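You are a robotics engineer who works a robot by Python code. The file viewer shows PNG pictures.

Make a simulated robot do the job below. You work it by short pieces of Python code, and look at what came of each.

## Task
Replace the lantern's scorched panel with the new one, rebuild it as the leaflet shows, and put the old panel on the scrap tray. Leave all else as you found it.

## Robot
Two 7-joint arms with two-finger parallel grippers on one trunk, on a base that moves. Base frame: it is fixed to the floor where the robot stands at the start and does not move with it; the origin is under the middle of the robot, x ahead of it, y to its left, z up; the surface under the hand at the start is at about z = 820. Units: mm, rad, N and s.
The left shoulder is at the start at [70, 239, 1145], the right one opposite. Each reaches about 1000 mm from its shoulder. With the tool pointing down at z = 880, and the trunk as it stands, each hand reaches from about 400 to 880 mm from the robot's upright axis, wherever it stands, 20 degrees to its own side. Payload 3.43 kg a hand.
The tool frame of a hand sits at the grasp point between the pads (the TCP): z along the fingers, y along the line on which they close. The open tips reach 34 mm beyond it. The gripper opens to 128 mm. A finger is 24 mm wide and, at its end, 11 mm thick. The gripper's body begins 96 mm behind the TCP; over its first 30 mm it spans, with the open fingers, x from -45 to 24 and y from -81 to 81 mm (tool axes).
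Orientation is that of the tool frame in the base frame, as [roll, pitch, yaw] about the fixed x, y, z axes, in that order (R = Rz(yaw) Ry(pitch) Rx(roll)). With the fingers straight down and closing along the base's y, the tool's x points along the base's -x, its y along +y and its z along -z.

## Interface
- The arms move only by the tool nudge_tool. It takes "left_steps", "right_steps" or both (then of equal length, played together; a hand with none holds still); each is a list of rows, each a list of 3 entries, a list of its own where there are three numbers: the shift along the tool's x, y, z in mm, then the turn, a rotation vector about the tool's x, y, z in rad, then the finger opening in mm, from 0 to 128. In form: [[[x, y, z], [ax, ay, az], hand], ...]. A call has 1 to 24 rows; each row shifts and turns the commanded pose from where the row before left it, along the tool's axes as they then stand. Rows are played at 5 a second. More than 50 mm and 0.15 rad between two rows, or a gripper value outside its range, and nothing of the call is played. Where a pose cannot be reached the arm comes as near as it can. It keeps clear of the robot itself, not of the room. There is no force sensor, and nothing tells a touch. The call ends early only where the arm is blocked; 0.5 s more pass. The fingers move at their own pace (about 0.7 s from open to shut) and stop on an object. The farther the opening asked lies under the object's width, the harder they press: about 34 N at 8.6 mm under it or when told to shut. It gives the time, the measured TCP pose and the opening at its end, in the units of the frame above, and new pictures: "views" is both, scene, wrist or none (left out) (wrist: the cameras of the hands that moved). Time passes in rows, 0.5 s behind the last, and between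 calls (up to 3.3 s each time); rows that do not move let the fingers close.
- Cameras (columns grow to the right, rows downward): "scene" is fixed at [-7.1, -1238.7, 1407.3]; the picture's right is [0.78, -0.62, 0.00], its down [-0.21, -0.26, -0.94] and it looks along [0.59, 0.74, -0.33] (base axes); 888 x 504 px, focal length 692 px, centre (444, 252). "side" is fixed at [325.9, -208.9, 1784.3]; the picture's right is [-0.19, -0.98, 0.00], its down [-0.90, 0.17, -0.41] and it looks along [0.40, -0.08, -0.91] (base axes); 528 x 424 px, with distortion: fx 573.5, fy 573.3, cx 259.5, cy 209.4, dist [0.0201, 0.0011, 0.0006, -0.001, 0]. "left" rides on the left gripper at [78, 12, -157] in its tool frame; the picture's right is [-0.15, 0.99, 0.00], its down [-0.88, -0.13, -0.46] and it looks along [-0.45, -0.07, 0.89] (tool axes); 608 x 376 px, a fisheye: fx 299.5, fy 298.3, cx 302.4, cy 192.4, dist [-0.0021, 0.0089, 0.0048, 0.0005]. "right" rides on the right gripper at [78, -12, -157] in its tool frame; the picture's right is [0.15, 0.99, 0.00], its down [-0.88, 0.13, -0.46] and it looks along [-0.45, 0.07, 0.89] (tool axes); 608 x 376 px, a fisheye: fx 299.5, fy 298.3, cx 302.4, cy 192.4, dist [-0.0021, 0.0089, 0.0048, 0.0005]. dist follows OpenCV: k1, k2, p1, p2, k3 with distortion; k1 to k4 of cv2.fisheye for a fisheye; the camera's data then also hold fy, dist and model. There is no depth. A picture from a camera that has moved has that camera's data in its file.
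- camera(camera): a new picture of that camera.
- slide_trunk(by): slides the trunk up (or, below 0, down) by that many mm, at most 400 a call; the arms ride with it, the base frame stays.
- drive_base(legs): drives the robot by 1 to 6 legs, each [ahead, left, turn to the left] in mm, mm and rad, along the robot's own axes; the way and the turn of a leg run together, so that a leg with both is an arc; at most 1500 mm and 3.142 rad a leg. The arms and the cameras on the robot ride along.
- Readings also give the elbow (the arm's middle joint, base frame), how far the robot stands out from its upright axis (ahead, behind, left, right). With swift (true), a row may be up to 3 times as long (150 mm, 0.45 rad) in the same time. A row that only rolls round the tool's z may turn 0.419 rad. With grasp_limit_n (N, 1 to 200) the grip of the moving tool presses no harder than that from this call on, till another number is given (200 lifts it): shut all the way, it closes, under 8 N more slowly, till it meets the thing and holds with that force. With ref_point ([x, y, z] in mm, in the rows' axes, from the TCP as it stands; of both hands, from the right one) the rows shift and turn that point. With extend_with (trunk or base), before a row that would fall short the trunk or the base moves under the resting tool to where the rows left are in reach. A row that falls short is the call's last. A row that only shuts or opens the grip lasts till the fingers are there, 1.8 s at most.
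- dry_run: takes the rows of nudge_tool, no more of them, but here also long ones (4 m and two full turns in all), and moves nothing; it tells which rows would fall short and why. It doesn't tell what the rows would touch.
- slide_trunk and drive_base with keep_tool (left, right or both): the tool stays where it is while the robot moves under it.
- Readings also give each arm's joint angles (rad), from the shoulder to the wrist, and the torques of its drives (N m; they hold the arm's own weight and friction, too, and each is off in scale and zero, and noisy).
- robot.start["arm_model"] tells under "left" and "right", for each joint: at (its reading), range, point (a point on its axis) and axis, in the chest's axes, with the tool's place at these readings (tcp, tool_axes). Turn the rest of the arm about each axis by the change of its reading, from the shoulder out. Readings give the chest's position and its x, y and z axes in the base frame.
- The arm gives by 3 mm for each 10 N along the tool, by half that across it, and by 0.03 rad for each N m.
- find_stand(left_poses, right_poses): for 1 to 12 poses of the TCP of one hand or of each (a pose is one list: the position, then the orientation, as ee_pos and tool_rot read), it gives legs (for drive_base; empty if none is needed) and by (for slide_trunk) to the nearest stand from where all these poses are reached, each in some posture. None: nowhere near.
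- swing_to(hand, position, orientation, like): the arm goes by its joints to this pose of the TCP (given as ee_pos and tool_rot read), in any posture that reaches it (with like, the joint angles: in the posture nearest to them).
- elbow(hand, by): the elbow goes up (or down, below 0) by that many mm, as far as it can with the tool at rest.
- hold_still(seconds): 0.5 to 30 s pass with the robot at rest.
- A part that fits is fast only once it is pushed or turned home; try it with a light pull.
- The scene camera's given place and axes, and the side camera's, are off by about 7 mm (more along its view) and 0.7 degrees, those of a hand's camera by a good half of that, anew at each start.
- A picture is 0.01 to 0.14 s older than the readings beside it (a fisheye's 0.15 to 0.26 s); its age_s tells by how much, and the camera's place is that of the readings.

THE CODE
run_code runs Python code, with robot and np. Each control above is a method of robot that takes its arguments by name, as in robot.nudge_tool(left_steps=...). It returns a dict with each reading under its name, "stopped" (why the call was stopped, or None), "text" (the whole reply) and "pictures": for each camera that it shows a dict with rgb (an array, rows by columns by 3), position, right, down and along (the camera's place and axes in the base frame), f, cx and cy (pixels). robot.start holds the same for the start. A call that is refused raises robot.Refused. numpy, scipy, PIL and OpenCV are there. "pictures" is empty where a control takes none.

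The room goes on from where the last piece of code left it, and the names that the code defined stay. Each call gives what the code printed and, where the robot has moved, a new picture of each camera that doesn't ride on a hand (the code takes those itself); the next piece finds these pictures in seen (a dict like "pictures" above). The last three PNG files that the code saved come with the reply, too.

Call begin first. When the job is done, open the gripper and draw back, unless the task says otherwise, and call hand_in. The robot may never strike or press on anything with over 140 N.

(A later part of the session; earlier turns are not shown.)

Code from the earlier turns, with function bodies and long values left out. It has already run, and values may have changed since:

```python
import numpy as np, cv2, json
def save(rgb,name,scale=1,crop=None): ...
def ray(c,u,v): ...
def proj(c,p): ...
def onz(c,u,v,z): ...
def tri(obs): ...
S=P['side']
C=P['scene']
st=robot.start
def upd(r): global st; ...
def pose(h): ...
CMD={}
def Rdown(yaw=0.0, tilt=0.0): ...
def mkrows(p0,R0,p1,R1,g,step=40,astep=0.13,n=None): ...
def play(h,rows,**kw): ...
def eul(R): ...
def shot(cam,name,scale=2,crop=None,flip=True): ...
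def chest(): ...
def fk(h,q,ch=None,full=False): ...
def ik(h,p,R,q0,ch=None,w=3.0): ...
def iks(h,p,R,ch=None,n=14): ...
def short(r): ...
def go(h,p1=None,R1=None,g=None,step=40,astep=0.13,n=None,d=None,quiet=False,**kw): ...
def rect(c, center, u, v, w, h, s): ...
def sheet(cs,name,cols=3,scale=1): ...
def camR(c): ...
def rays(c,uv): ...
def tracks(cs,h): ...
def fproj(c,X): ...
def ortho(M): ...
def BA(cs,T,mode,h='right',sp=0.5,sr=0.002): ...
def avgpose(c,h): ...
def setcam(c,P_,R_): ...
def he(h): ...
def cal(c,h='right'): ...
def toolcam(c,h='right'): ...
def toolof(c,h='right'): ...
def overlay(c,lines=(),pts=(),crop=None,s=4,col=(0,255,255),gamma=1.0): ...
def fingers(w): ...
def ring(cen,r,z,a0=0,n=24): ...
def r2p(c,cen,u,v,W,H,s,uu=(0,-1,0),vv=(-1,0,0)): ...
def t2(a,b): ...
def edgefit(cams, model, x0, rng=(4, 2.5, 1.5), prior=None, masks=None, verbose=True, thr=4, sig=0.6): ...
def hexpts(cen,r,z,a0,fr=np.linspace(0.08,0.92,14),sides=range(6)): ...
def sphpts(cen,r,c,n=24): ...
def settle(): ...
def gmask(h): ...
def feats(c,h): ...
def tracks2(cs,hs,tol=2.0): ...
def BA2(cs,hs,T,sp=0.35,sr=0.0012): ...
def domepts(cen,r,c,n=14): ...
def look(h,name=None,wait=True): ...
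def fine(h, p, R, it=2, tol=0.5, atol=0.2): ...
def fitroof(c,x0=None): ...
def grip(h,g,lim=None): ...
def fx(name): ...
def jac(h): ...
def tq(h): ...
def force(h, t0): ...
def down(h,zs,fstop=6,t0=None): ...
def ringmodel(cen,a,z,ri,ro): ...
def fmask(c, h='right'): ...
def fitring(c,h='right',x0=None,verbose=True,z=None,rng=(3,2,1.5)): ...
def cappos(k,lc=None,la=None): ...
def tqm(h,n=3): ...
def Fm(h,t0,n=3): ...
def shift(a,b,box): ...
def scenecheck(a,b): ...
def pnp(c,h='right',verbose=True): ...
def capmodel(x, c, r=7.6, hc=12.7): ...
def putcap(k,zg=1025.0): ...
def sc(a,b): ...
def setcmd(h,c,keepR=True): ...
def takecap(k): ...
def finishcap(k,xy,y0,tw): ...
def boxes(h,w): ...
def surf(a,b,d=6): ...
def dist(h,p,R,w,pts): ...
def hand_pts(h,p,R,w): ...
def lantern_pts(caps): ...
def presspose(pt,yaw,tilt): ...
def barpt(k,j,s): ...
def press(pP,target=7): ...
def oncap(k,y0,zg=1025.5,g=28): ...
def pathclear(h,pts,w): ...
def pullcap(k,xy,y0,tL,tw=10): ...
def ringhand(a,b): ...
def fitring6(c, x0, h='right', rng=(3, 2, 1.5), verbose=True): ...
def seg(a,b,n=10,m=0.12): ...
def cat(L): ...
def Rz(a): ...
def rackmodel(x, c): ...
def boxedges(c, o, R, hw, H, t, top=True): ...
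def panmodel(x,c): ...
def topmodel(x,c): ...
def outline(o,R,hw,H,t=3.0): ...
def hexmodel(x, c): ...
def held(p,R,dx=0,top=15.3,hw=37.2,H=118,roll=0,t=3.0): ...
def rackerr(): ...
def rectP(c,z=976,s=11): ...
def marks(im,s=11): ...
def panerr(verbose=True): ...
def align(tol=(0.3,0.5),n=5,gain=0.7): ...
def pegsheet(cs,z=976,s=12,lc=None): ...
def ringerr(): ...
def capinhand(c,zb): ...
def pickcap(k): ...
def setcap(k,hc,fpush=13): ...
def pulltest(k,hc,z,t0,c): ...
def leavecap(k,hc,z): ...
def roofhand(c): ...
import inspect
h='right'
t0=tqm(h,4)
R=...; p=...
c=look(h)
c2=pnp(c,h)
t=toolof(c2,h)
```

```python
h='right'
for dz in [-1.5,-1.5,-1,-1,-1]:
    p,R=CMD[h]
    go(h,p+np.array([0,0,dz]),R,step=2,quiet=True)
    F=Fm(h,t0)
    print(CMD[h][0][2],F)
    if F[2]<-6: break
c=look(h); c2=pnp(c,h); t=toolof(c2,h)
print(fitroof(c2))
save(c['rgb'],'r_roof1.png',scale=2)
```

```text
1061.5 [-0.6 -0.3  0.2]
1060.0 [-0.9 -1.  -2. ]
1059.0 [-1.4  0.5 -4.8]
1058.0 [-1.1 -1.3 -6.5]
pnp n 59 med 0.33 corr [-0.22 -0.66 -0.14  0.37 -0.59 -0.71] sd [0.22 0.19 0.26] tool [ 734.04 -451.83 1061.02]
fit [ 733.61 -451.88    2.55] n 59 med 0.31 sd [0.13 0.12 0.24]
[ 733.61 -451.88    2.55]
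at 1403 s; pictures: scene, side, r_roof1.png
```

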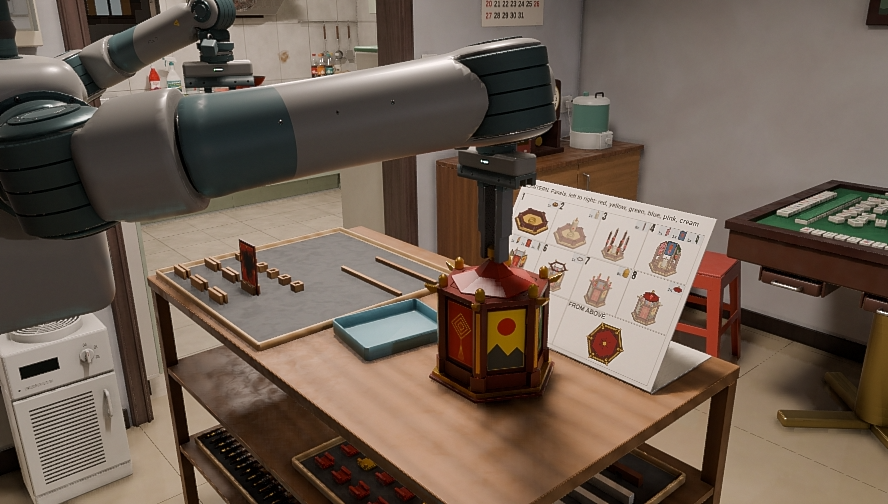

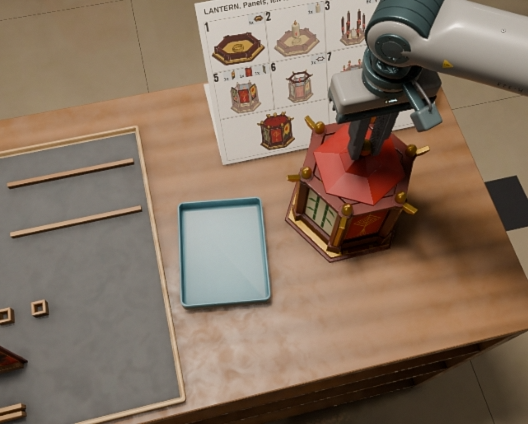

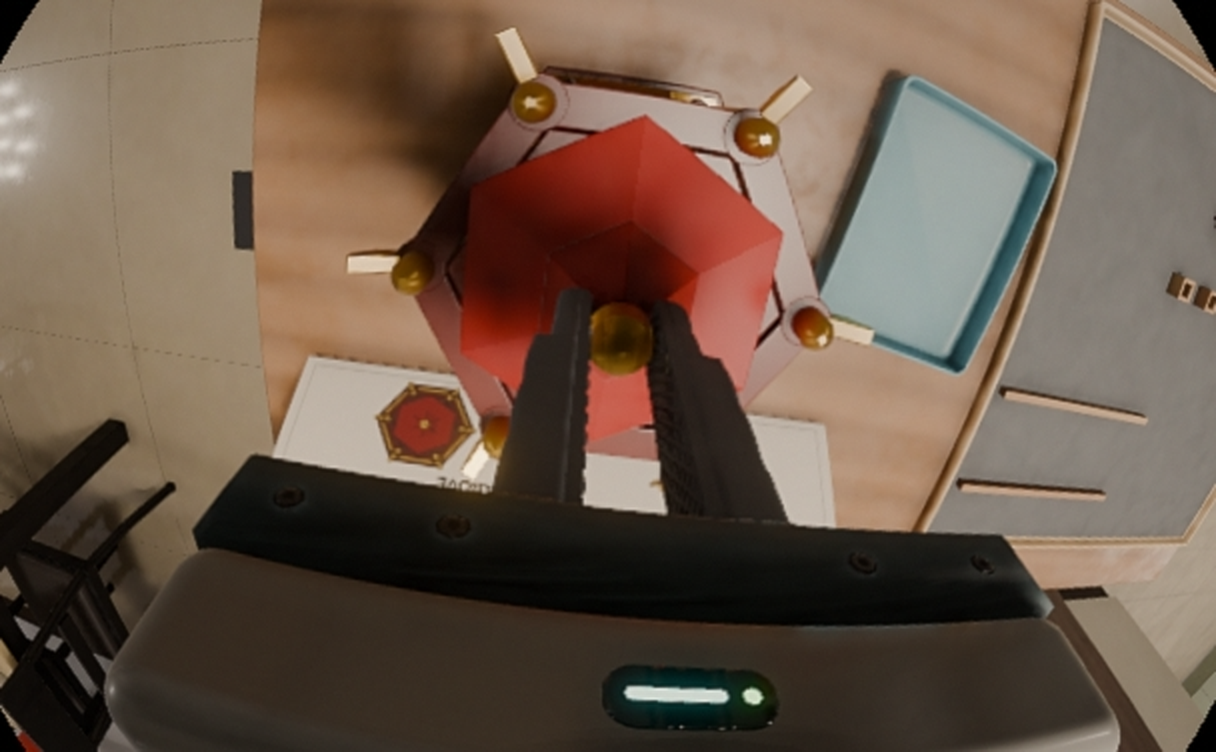

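```python
h='right'
p,R=CMD[h]
go(h,p+np.array([0,0,-1.2]),R,step=2,quiet=True); print(Fm(h,t0))
c=look(h); c2=pnp(c,h)
go(h,np.array([p[0],p[1],1060.3]),R,step=2,quiet=True); print(Fm(h,t0))
grip(h,50)
p,R=CMD[h]
go(h,p+np.array([0,0,45]),R,step=15)
c=look(h); c2=pnp(c,h); print(fitroof(c2))
save(c['rgb'],'r_roof1.png',scale=2)
go(h,p+np.array([-40,-20,150]),R)
```

```text
[-0.6  0.9 -8.7]
pnp n 54 med 0.33 corr [-0.3  -0.68 -0.05  0.29 -0.43  0.59] sd [0.22 0.19 0.25] tool [ 733.95 -451.56 1061.12]
[-0.6  0.9 -3. ]
grip right 50.1 [ 732.7 -451.5 1060.8]
right at [ 734.4 -451.5 1105.2] err [ 2.09 -0.51 -0.1 ] rot err(deg) [-0.04  0.06 -0.2 ] w 50.1
pnp n 60 med 0.33 corr [ 0.32 -0.62 -0.09 -0.85 -0.97 -0.52] sd [0.25 0.21 0.28] tool [ 734.56 -451.41 1105.43]
fit [ 733.51 -451.46    2.5 ] n 66 med 0.27 sd [0.14 0.15 0.28]
[ 733.51 -451.46    2.5 ]
right at [ 694.5 -471.4 1209.4] err [ 2.19 -0.41 -0.9 ] rot err(deg) [-0.04  0.06 -0.2 ] w 50.1
at 1411 s; pictures: scene, side, r_roof1.png
```

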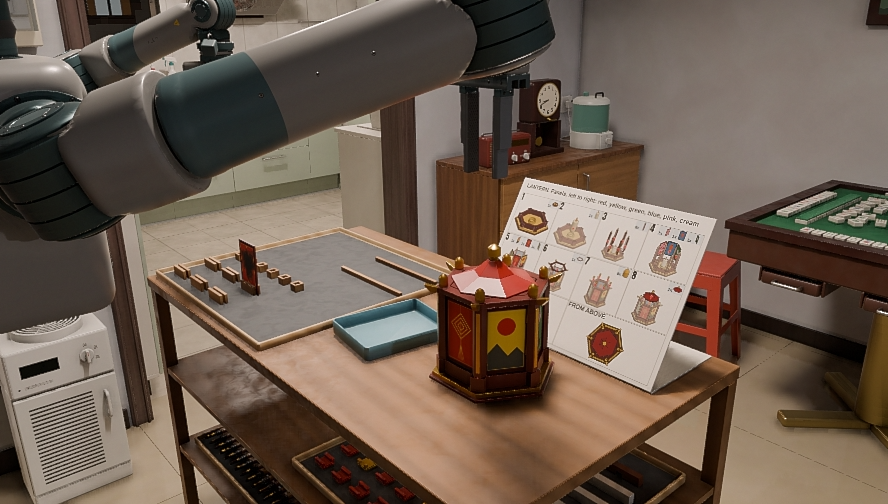

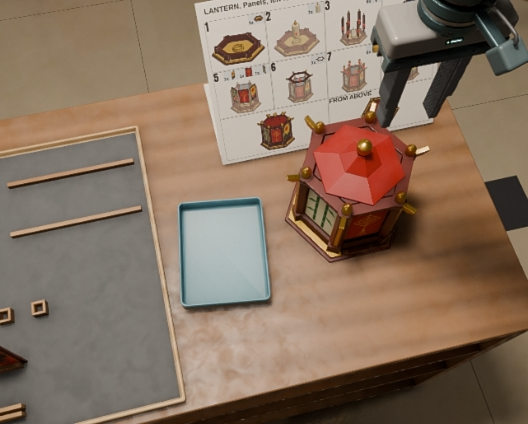

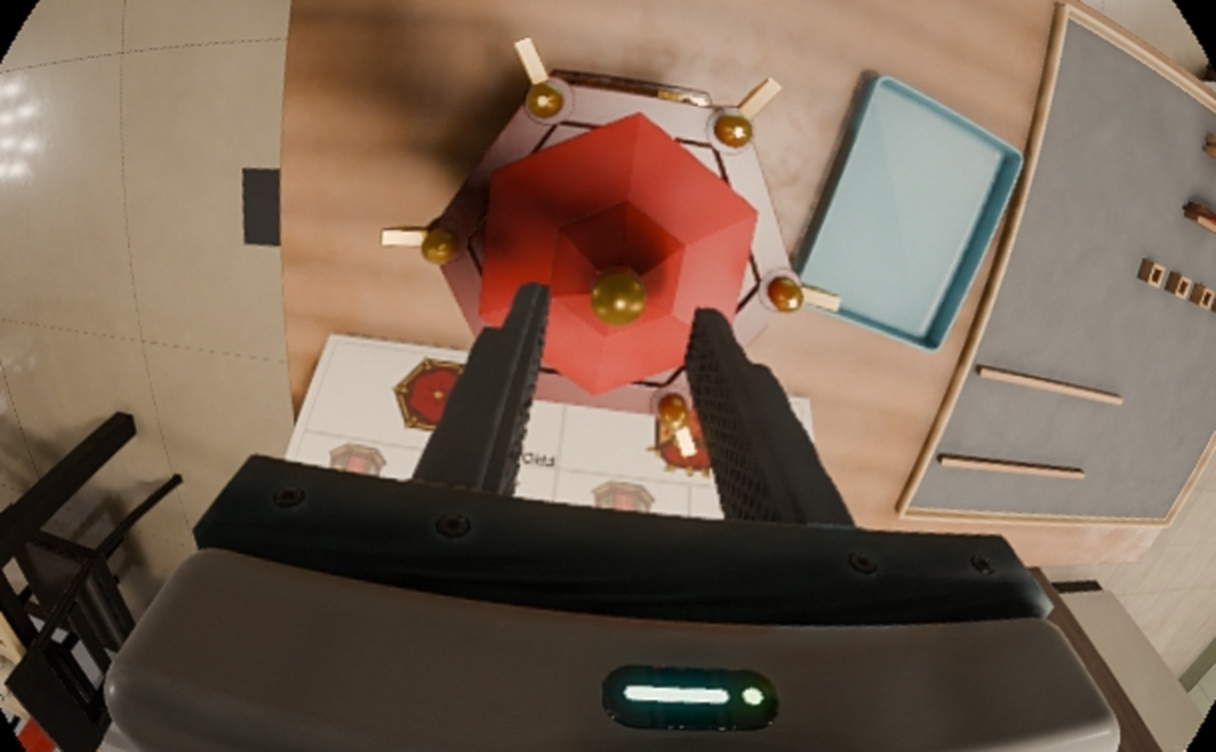

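```python
from PIL import Image
def side_by_side(a,b,box,s,name):
    x0,y0,x1,y1=box
    ims=[Image.fromarray(np.asarray(i)[y0:y1,x0:x1].astype(np.uint8)).resize(((x1-x0)*s,(y1-y0)*s),Image.BICUBIC) for i in (a,b)]
    W=Image.new('RGB',(ims[0].width*2,ims[0].height)); W.paste(ims[0],(0,0)); W.paste(ims[1],(ims[0].width,0)); W.save(name)
a=fx('scene'); b=fx('side')
side_by_side(C['rgb'],a['rgb'],(415,235,570,410),5,'cmp1.png')
side_by_side(S['rgb'],b['rgb'],(275,90,440,270),5,'cmp2.png')
print(pose('left'), st.keys())
```

```text
(array([ 537.5,  137.1, 1178. ]), array([[-0.34, -0.94, -0.  ],
       [-0.94,  0.34, -0.  ],
       [ 0.  ,  0.  , -1.  ]])) dict_keys(['stopped', 'text', 'clock', 'left_ee_pos', 'left_tool_rot', 'left_gripper_width', 'left_joint angles', 'left_joint torques', 'left_elbow', 'right_ee_pos', 'right_tool_rot', 'right_gripper_width', 'right_joint angles', 'right_joint torques', 'right_elbow', "right joints allow a turn about the tool's z of", 'trunk travel left (down, up)', 'robot x, y, heading', 'stands out', 'chest position', 'chest axes', 'pictures'])
at 1411 s; pictures: cmp1.png, cmp2.png
```

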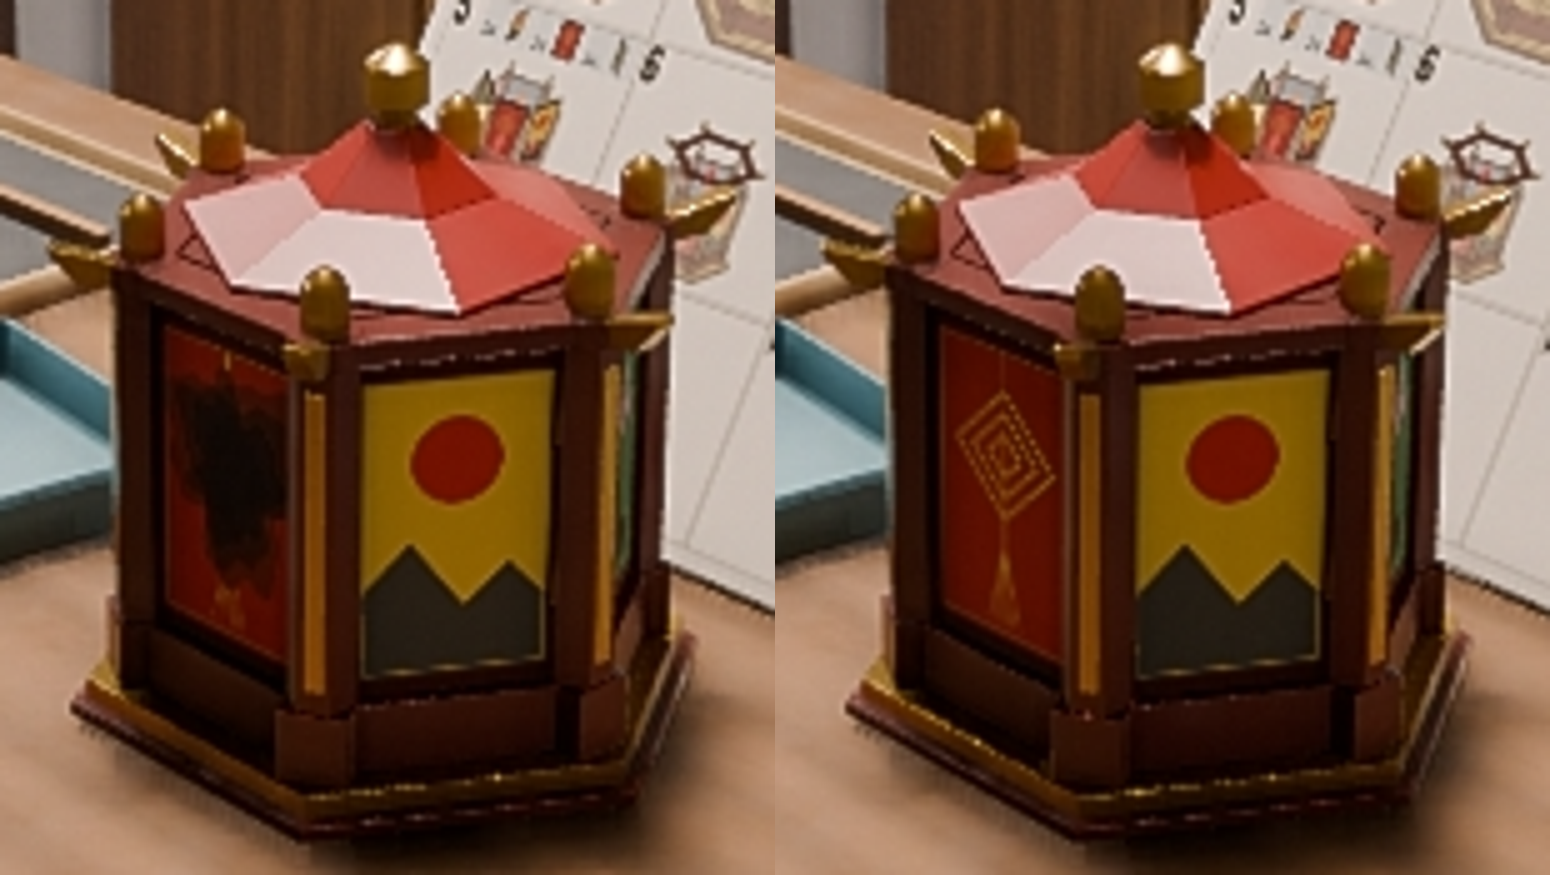

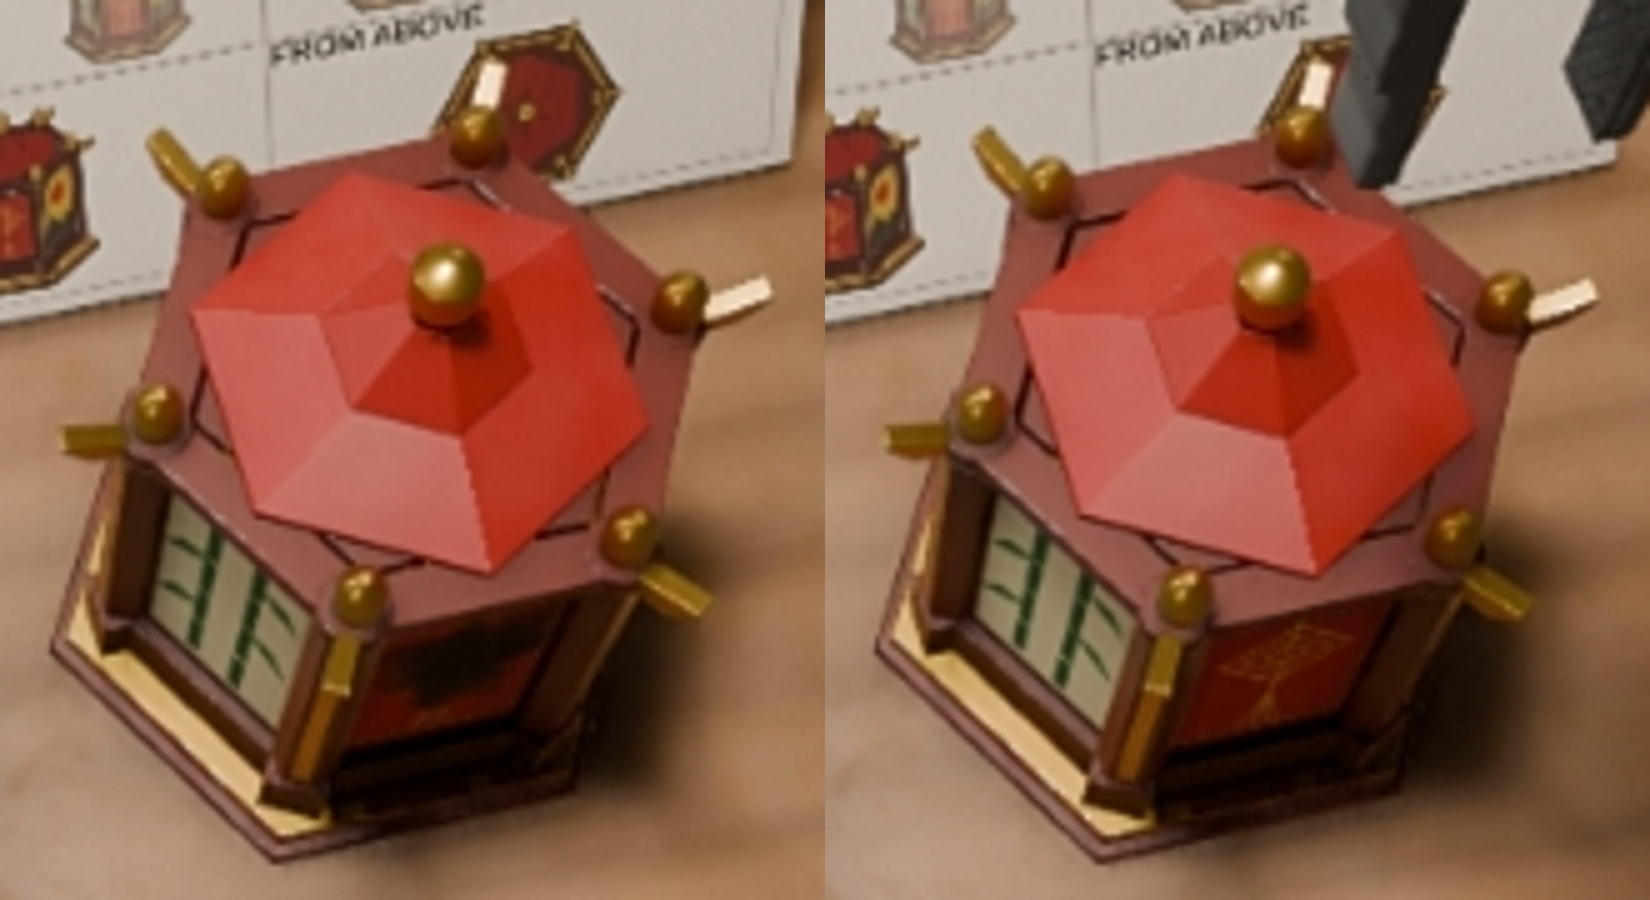

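```python
h='right'
go(h,np.array([660,-300,1150.]),Rdown(2.7))
T1=look(h); 
try: T1p=pnp(T1,h)
except Exception as e: print(e); T1p=T1
save(T1['rgb'],'t1.png',scale=2)
go(h,np.array([700,-190,1080.]),Rdown(2.7))
T2=look(h)
try: T2p=pnp(T2,h)
except Exception as e: print(e); T2p=T2
save(T2['rgb'],'t2.png',scale=2)
```

```text
right at [ 662.5 -300.7 1149.6] err [ 2.5 -0.7 -0.4] rot err(deg) [-0.16  0.16 -0.2 ] w 50.1
pnp n 54 med 0.48 corr [ 0.21  0.25  0.02 -0.29 -0.21 -0.18] sd [0.34 0.32 0.35] tool [ 662.51 -299.34 1149.38]
right at [ 701.9 -189.7 1080.5] err [1.9 0.3 0.5] rot err(deg) [-0.16  0.28 -0.14] w 50.1
pnp n 66 med 0.27 corr [-0.58 -0.28 -0.56 -1.3   0.36 -0.4 ] sd [0.24 0.27 0.18] tool [ 701.94 -189.57 1079.84]
at 1415 s; pictures: scene, side, t1.png, t2.png
```

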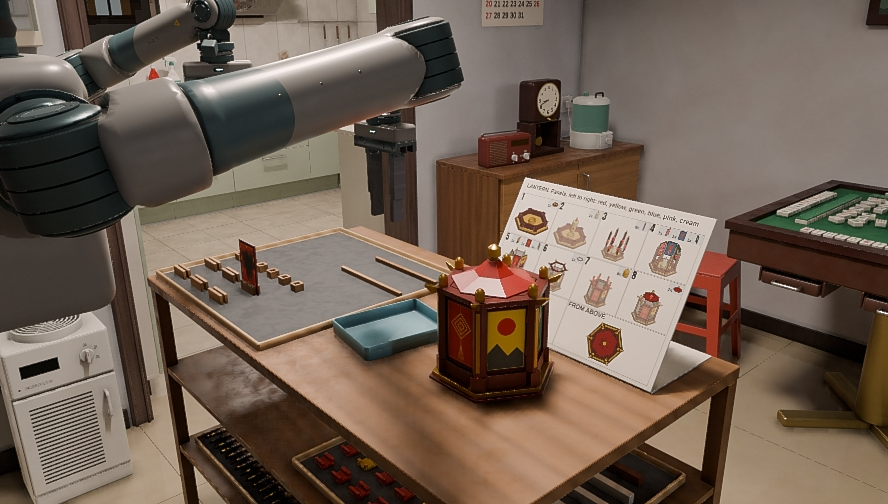

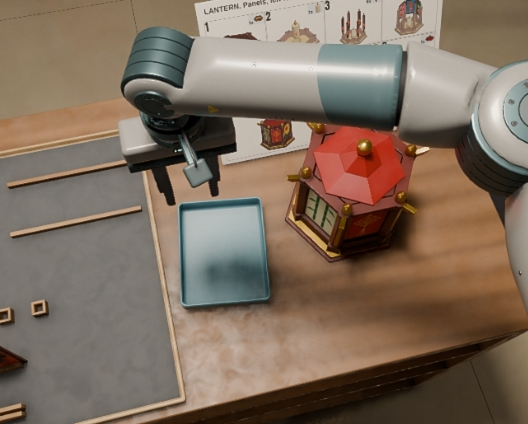

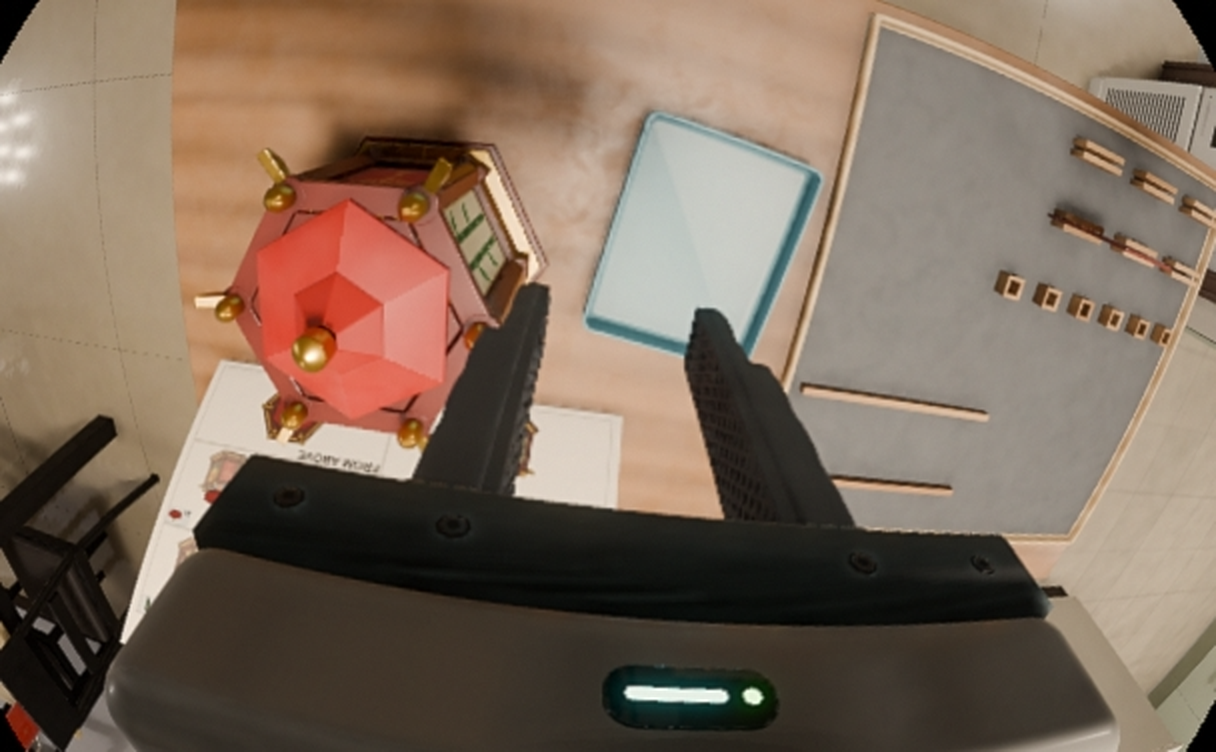

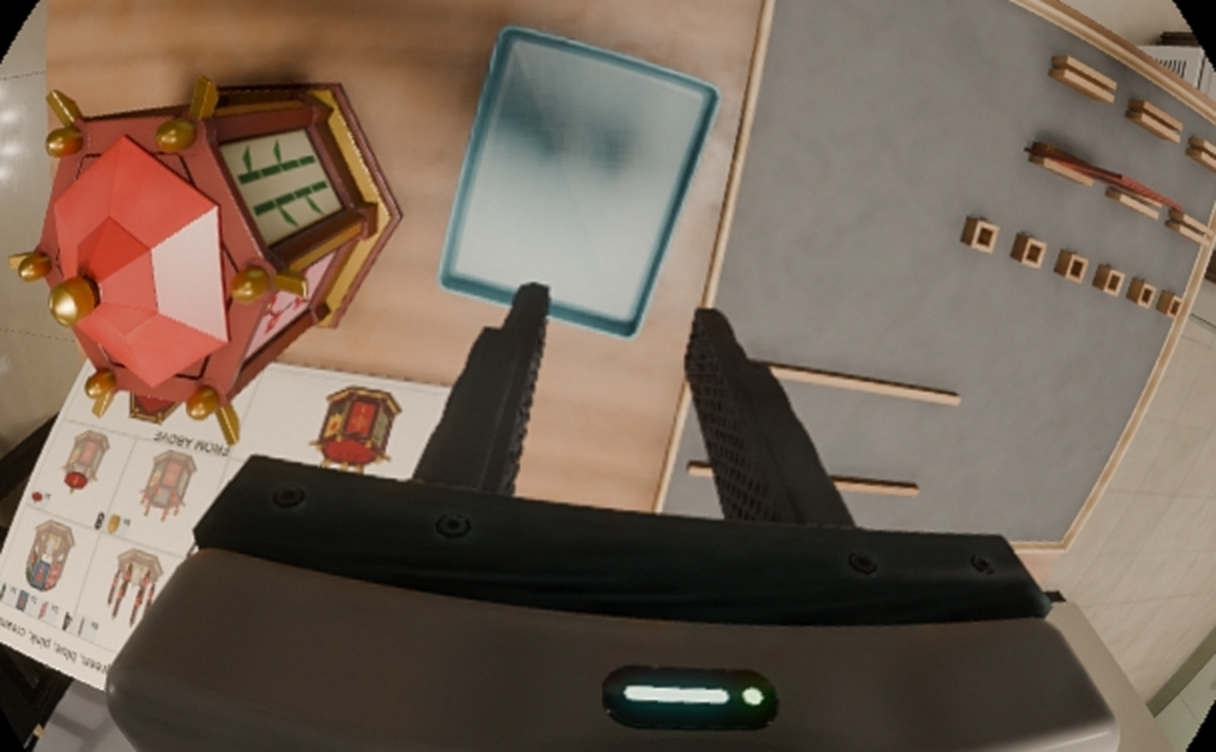

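```python
for a,b in [((652,112),(504,25)),((824,175),(721,90)),((584,326),(439,286))]:
    print(tri([(T1p,a[0]/2,a[1]/2),(T2p,b[0]/2,b[1]/2)]))
print(onz(T2p,637/2,339/2,842))
sa=fx('scene'); sb=fx('side')
save(sa['rgb'],'a.png',scale=8,crop=(325,290,445,370))
save(T2['rgb'],'b.png',scale=7,crop=(210,5,370,180))
```

```text
(array([ 586.17, -281.91,  847.28]), [array([ 0.2, -0.3]), array([-0.2,  0.4])])
(array([ 601.51, -138.16,  851.  ]), [array([-0.1,  0.1]), array([ 0.1, -0.1])])
(array([ 770.04, -300.29,  847.65]), [array([-0. ,  0.1]), array([ 0. , -0.2])])
[ 786.86 -153.63  842.  ]
at 1415 s; pictures: a.png, b.png
```

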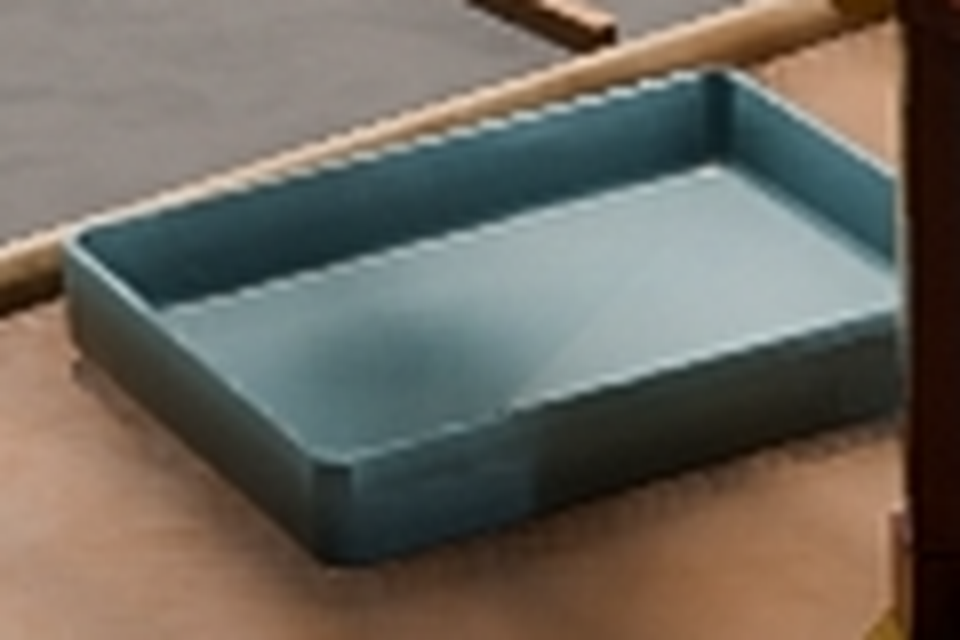

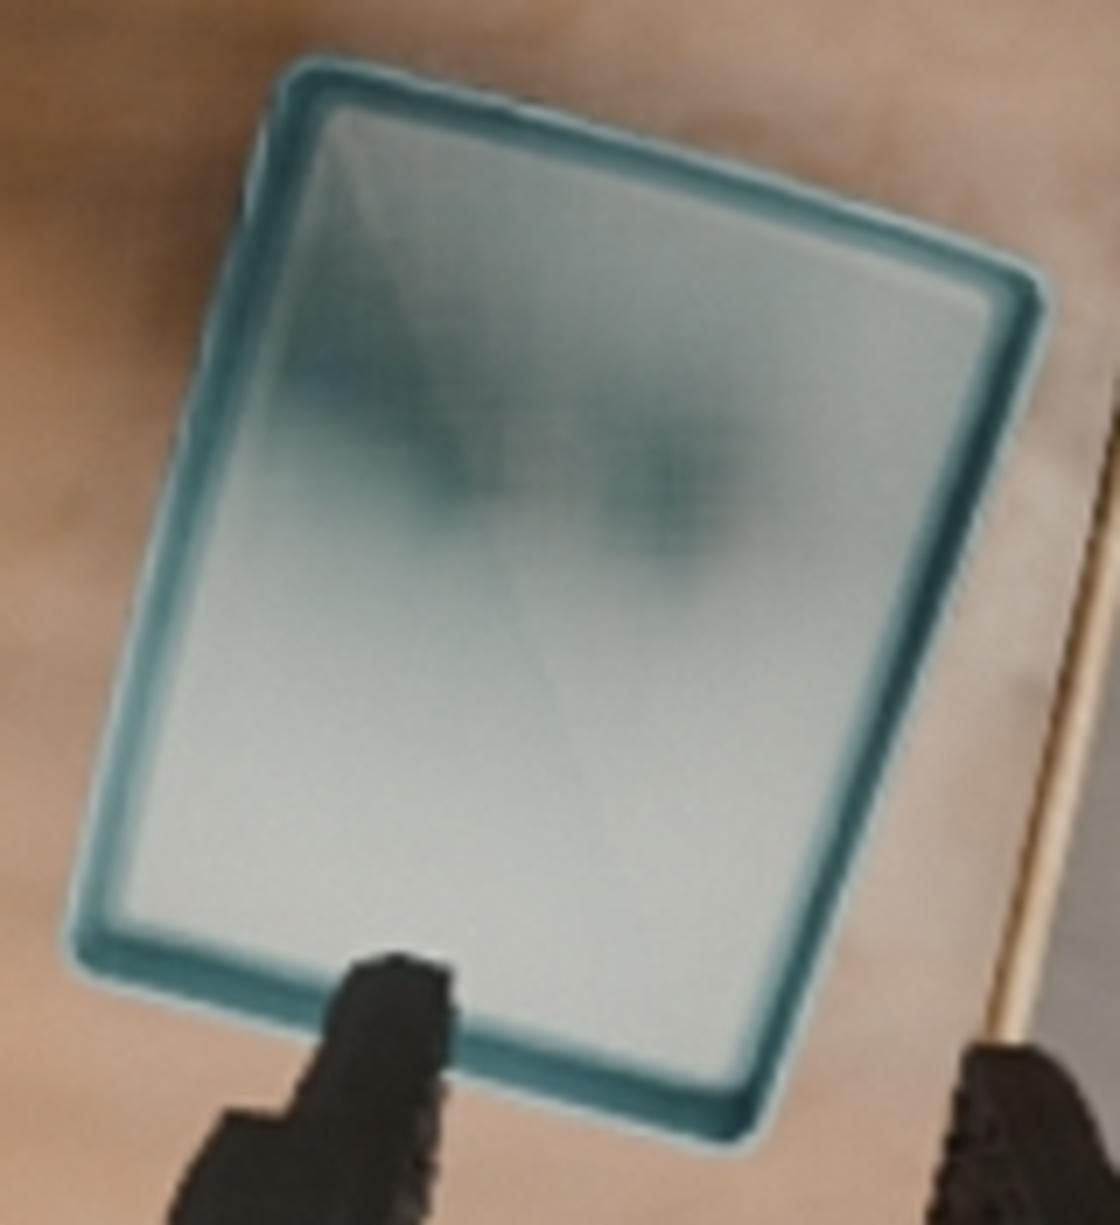

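```python
h='right'
go(h,np.array([660,-230,1200.]),Rdown(2.7))
go(h,np.array([520,-600,1200.]),Rdown(-10))
for u,v in [(147,278),(157,272),(260,349),(250,385),(330,445)]:
    print((u,v),onz(fx('scene'),u,v,820))
print(st['left_joint angles'], st['left_elbow'], st['robot x, y, heading'], st['chest position'], st['trunk travel left (down, up)'])
print([j['range'] for j in robot.start['arm_model']['left']['joints']] if 'joints' in robot.start['arm_model']['left'] else robot.start['arm_model']['left'])
for yaw,tilt in [(2.45,70),(2.45,80),(182.45,-70),(182.45,-80)]:
    R=Rdown(yaw,tilt); tip=np.array([565,156.4,897.]); p=tip-34*R[:,2]
    print(yaw,tilt,p,R[:,0],R[:,2])
    try:
        s=iks('left',p,R)
        for x in s: print('   ',x)
    except Exception as e: print(e)
```

```text
right at [ 661.5 -230.2 1200. ] err [ 1.5 -0.2  0. ] rot err(deg) [-0.09  0.05 -0.2 ] w 50.1
right at [ 521.4 -600.1 1200. ] err [ 1.4 -0.1  0. ] rot err(deg) [-0.14  0.08 -0.12] w 50.1
(147, 278) [377.95 344.01 820.  ]
(157, 272) [407.98 368.89 820.  ]
(260, 349) [ 432.38 -145.97  820.  ]
(250, 385) [ 365.35 -255.23  820.  ]
(330, 445) [ 385.75 -482.87  820.  ]
[1.635, 1.192, -1.19, 2.053, -1.335, 1.946, -1.009] [319.4, 363.4, 1288.3] [60.8, -262.6, -0.006] [65.2, -261.4, 1264.0] [-746.0, 194.0]
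{'at': [1.7935, 0.20438, -1.18874, 1.66452, -1.29573, 1.9635, -1.58441], 'range': [[-1.15192, 2.96706], [-0.40143, 2.56563], [-2.56563, 2.56563], [0.03491, 2.51327], [-2.86234, 2.86234], [-2.00713, 2.00713], [-3.00197, 3.00197]], 'point': [[66.1, 165.2, 0.3], [66.1, 241.3, 0.2], [188.7, 267.5, 28.4], [478.2, 298.8, 107.3], [510.6, 203.3, 157.2], [513.0, -8.0, 245.2], [513.3, -8.1, 190.2]], 'axis': [[0.0, -1.0, 0.0016], [-0.2241, 0.0016, 0.9746], [-0.9543, -0.2034, -0.2191], [0.2817, -0.3666, -0.8867], [-0.0103, 0.9229, -0.3848], [0.9999, 0.0136, 0.0057], [-0.0058, 0.0022, 1.0]], 'slides': [False, False, False, False, False, False, False], 'tcp': [514.3, -8.5, 9.2], 'tool_axes': [[-1.0, 0.0001, -0.0058], [0.0001, 1.0, -0.0022], [0.0058, -0.0022, -1.0]]}
2.45 70 [533.08 155.03 908.63] [-0.34 -0.01 -0.94] [ 0.94  0.04 -0.34]
    (array([-0.12,  1.36, -0.79,  2.34, -0.69, -1.01,  1.85]), np.float64(0.17019513296872857), array([ 143.72,  393.04, 1147.36]))
    (array([-0.44,  0.34,  0.35,  2.34,  0.41, -0.74,  0.07]), np.float64(0.17012600217266316), array([-11.23, 133.49, 889.21]))
    (array([ 2.93,  1.81,  2.47,  2.34,  2.47,  0.98, -1.33]), np.float64(0.041276575130281046), array([ 133.16,  390.78, 1139.14]))
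    (array([-0.48,  0.45,  0.28,  2.34, -2.86,  0.69, -2.87]), np.float64(4.937383835112996e-12), array([-16.09, 174.35, 910.74]))
2.45 80 [531.55 154.97 902.9 ] [-0.17 -0.01 -0.98] [ 0.98  0.04 -0.17]
    (array([-0.5 ,  0.32,  0.31,  2.25,  0.39, -0.41,  0.04]), np.float64(0.26170274572782404), array([-34.45, 122.74, 894.61]))
    (array([-0.21,  1.27, -0.75,  2.25, -1.  , -1.02,  1.99]), np.float64(0.2616455956785173), array([ 125.76,  381.55, 1112.12]))
    (array([ 2.89,  1.89,  2.44,  2.25,  2.15,  1.01, -1.17]), np.float64(0.07297680666218431), array([ 120.62,  380.13, 1108.71]))
    (array([-0.52,  0.36,  0.28,  2.25, -2.86,  0.39, -2.97]), np.float64(1.2092993273427055e-11), array([-36.17, 139.08, 902.16]))
    (array([ 0.87, -0.4 ,  2.02,  2.25,  0.74, -1.97, -1.71]), np.float64(5.551115123125783e-17), array([ 431.96, -162.44,  990.53]))
182.45 -70 [533.08 155.03 908.63] [0.34 0.01 0.94] [ 0.94  0.04 -0.34]
    (array([ 0.05,  1.38, -0.99,  2.34, -0.71, -1.04, -1.24]), np.float64(0.17040293318144428), array([ 157.72,  395.21, 1157.79]))
    (array([ 0.09,  1.39, -1.03,  2.34,  2.43,  1.05,  1.91]), np.float64(0.17008144647104118), array([ 160.42,  395.52, 1159.7 ]))
    (array([-0.3 ,  0.05,  0.56,  2.34, -2.49,  0.95, -0.39]), np.float64(0.1697239714029699), array([ 33.05,  16.41, 847.39]))
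    (array([ 2.91,  1.81,  2.49,  2.34, -0.67, -0.98, -1.33]), np.float64(0.05256284668782607), array([ 131.8 ,  390.45, 1138.03]))
182.45 -80 [531.55 154.97 902.9 ] [0.17 0.01 0.98] [ 0.98  0.04 -0.17]
    (array([-0.05,  1.31, -0.96,  2.25, -1.  , -1.09, -1.11]), np.float64(0.2619259017435218), array([ 146.26,  386.03, 1125.09]))
    (array([-0.4 ,  1.18, -0.49,  2.25, -0.98, -0.91, -1.24]), np.float64(0.2618341755931781), array([  91.18,  369.4 , 1087.8 ]))
    (array([-0.17,  1.28, -0.8 ,  2.25,  2.14,  1.04,  2.  ]), np.float64(0.2617086368510999), array([ 131.18,  382.89, 1115.56]))
    (array([-0.37,  0.02,  0.54,  2.25, -2.28,  0.65, -0.6 ]), np.float64(0.26137884721525184), array([  4.28,   6.04, 854.52]))
    (array([ 2.89,  1.89,  2.44,  2.25, -1.  , -1.01, -1.17]), np.float64(0.07494414122293147), array([ 120.32,  380.03, 1108.49]))
at 1419 s; pictures: scene, side
```

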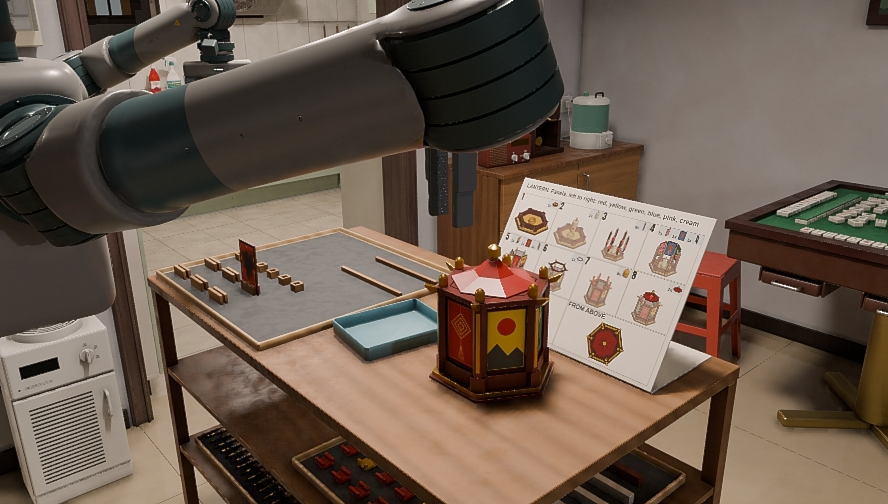

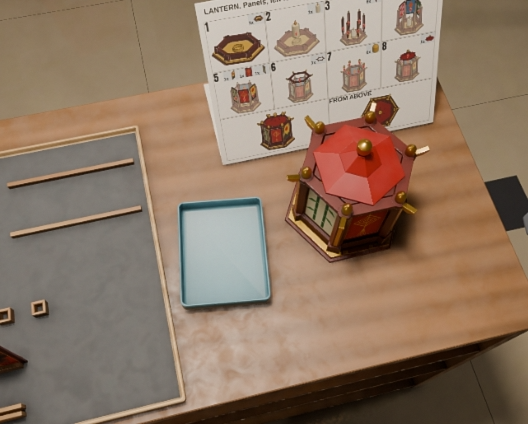

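```python
r=robot.drive_base(legs=[[-60,0,0]]); upd(r); print(r['stopped'])
r=robot.slide_trunk(by=50); upd(r); print(r['stopped'])
for hh in ('left','right'): CMD[hh]=pose(hh)
print(CMD['left'][0],CMD['right'][0],st['robot x, y, heading'],st['chest position'])
h='left'
go(h,np.array([540,140,1120.]),Rdown(182.45),g=110)
print(st['left_joint angles'])
def dry(h,targets,g):
    p0,R0=CMD[h]; rows=[]
    for p1,R1 in targets:
        rows+=mkrows(p0,R0,p1,R1,g,step=400,astep=0.5); p0,R0=p1,R1
    r=robot.dry_run(**{h+'_steps':rows}); print(len(rows), r['text'])
Rp=Rdown(182.45,-80)
dry(h,[(np.array([500,152,1020.]),Rp),(np.array([490,152,910.]),Rp),(np.array([532,155,903.]),Rp)],110)
```

```text
None
None
[ 478.7  136.6 1229.1] [ 461.9 -599.6 1249.8] [-2.3, -258.0, -0.006] [5.0, -261.3, 1310.0]
left at [ 539.7  140.7 1120.4] err [-0.3  0.7  0.4] rot err(deg) [ 0.09 -0.05  0.07] w 110.1
[1.548, 1.15, -1.419, 1.941, -1.534, 1.696, 0.84]
5 every row is in reach
at 1426 s; pictures: scene, side
```

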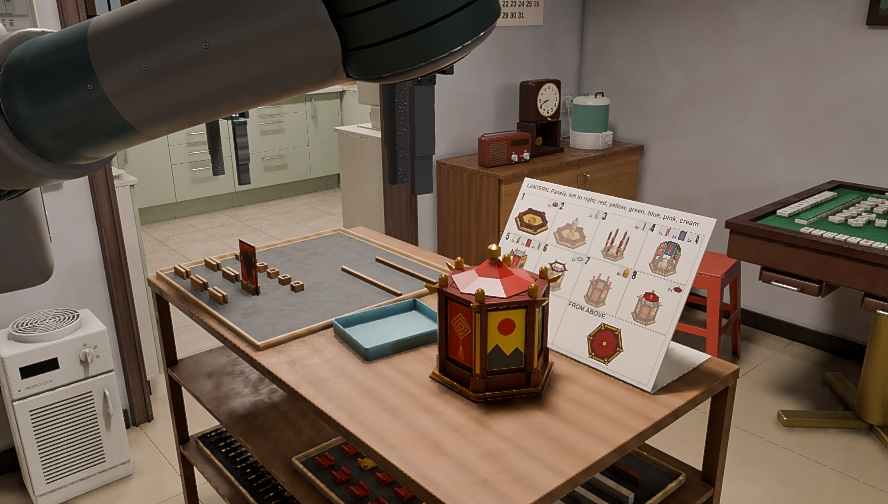

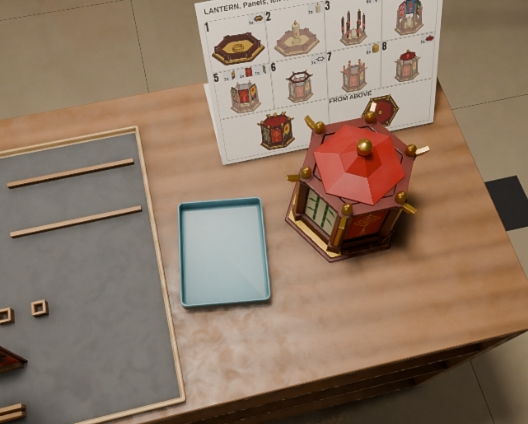

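```python
h='left'
PV=[]
go(h,np.array([545,155,1030.]),Rdown(182.45))
PV.append(look(h))
go(h,np.array([520,154,1020.]),Rdown(182.45,-40))
print(st['left_joint angles'],st['left_elbow'])
PV.append(look(h))
go(h,np.array([490,153,1010.]),Rp)
print(st['left_joint angles'],st['left_elbow'])
PV.append(look(h))
sheet(PV,'pv.png',cols=2,scale=1.3) if False else None
for i,c in enumerate(PV): save(c['rgb'],f'pv{i}.png',scale=2)
```

```text
left at [ 543.7  155.8 1030.2] err [-1.3  0.8  0.2] rot err(deg) [ 0.09 -0.05  0.01] w 110.1
left at [ 519.8  153.  1021.2] err [-0.2 -1.   1.2] rot err(deg) [-0.16 -0.06 -0.29] w 110.1
[1.129, 1.45, -1.487, 2.377, -2.541, 1.049, 1.25] [150.0, 396.6, 1280.1]
left at [ 489.3  151.8 1011.6] err [-0.7 -1.2  1.6] rot err(deg) [-0.18  0.06 -0.  ] w 110.1
[-0.37, 0.234, 0.426, 2.372, -2.606, 0.686, -0.112] [-49.2, 90.5, 917.5]
at 1437 s; pictures: scene, side, pv0.png, pv1.png, pv2.png
```

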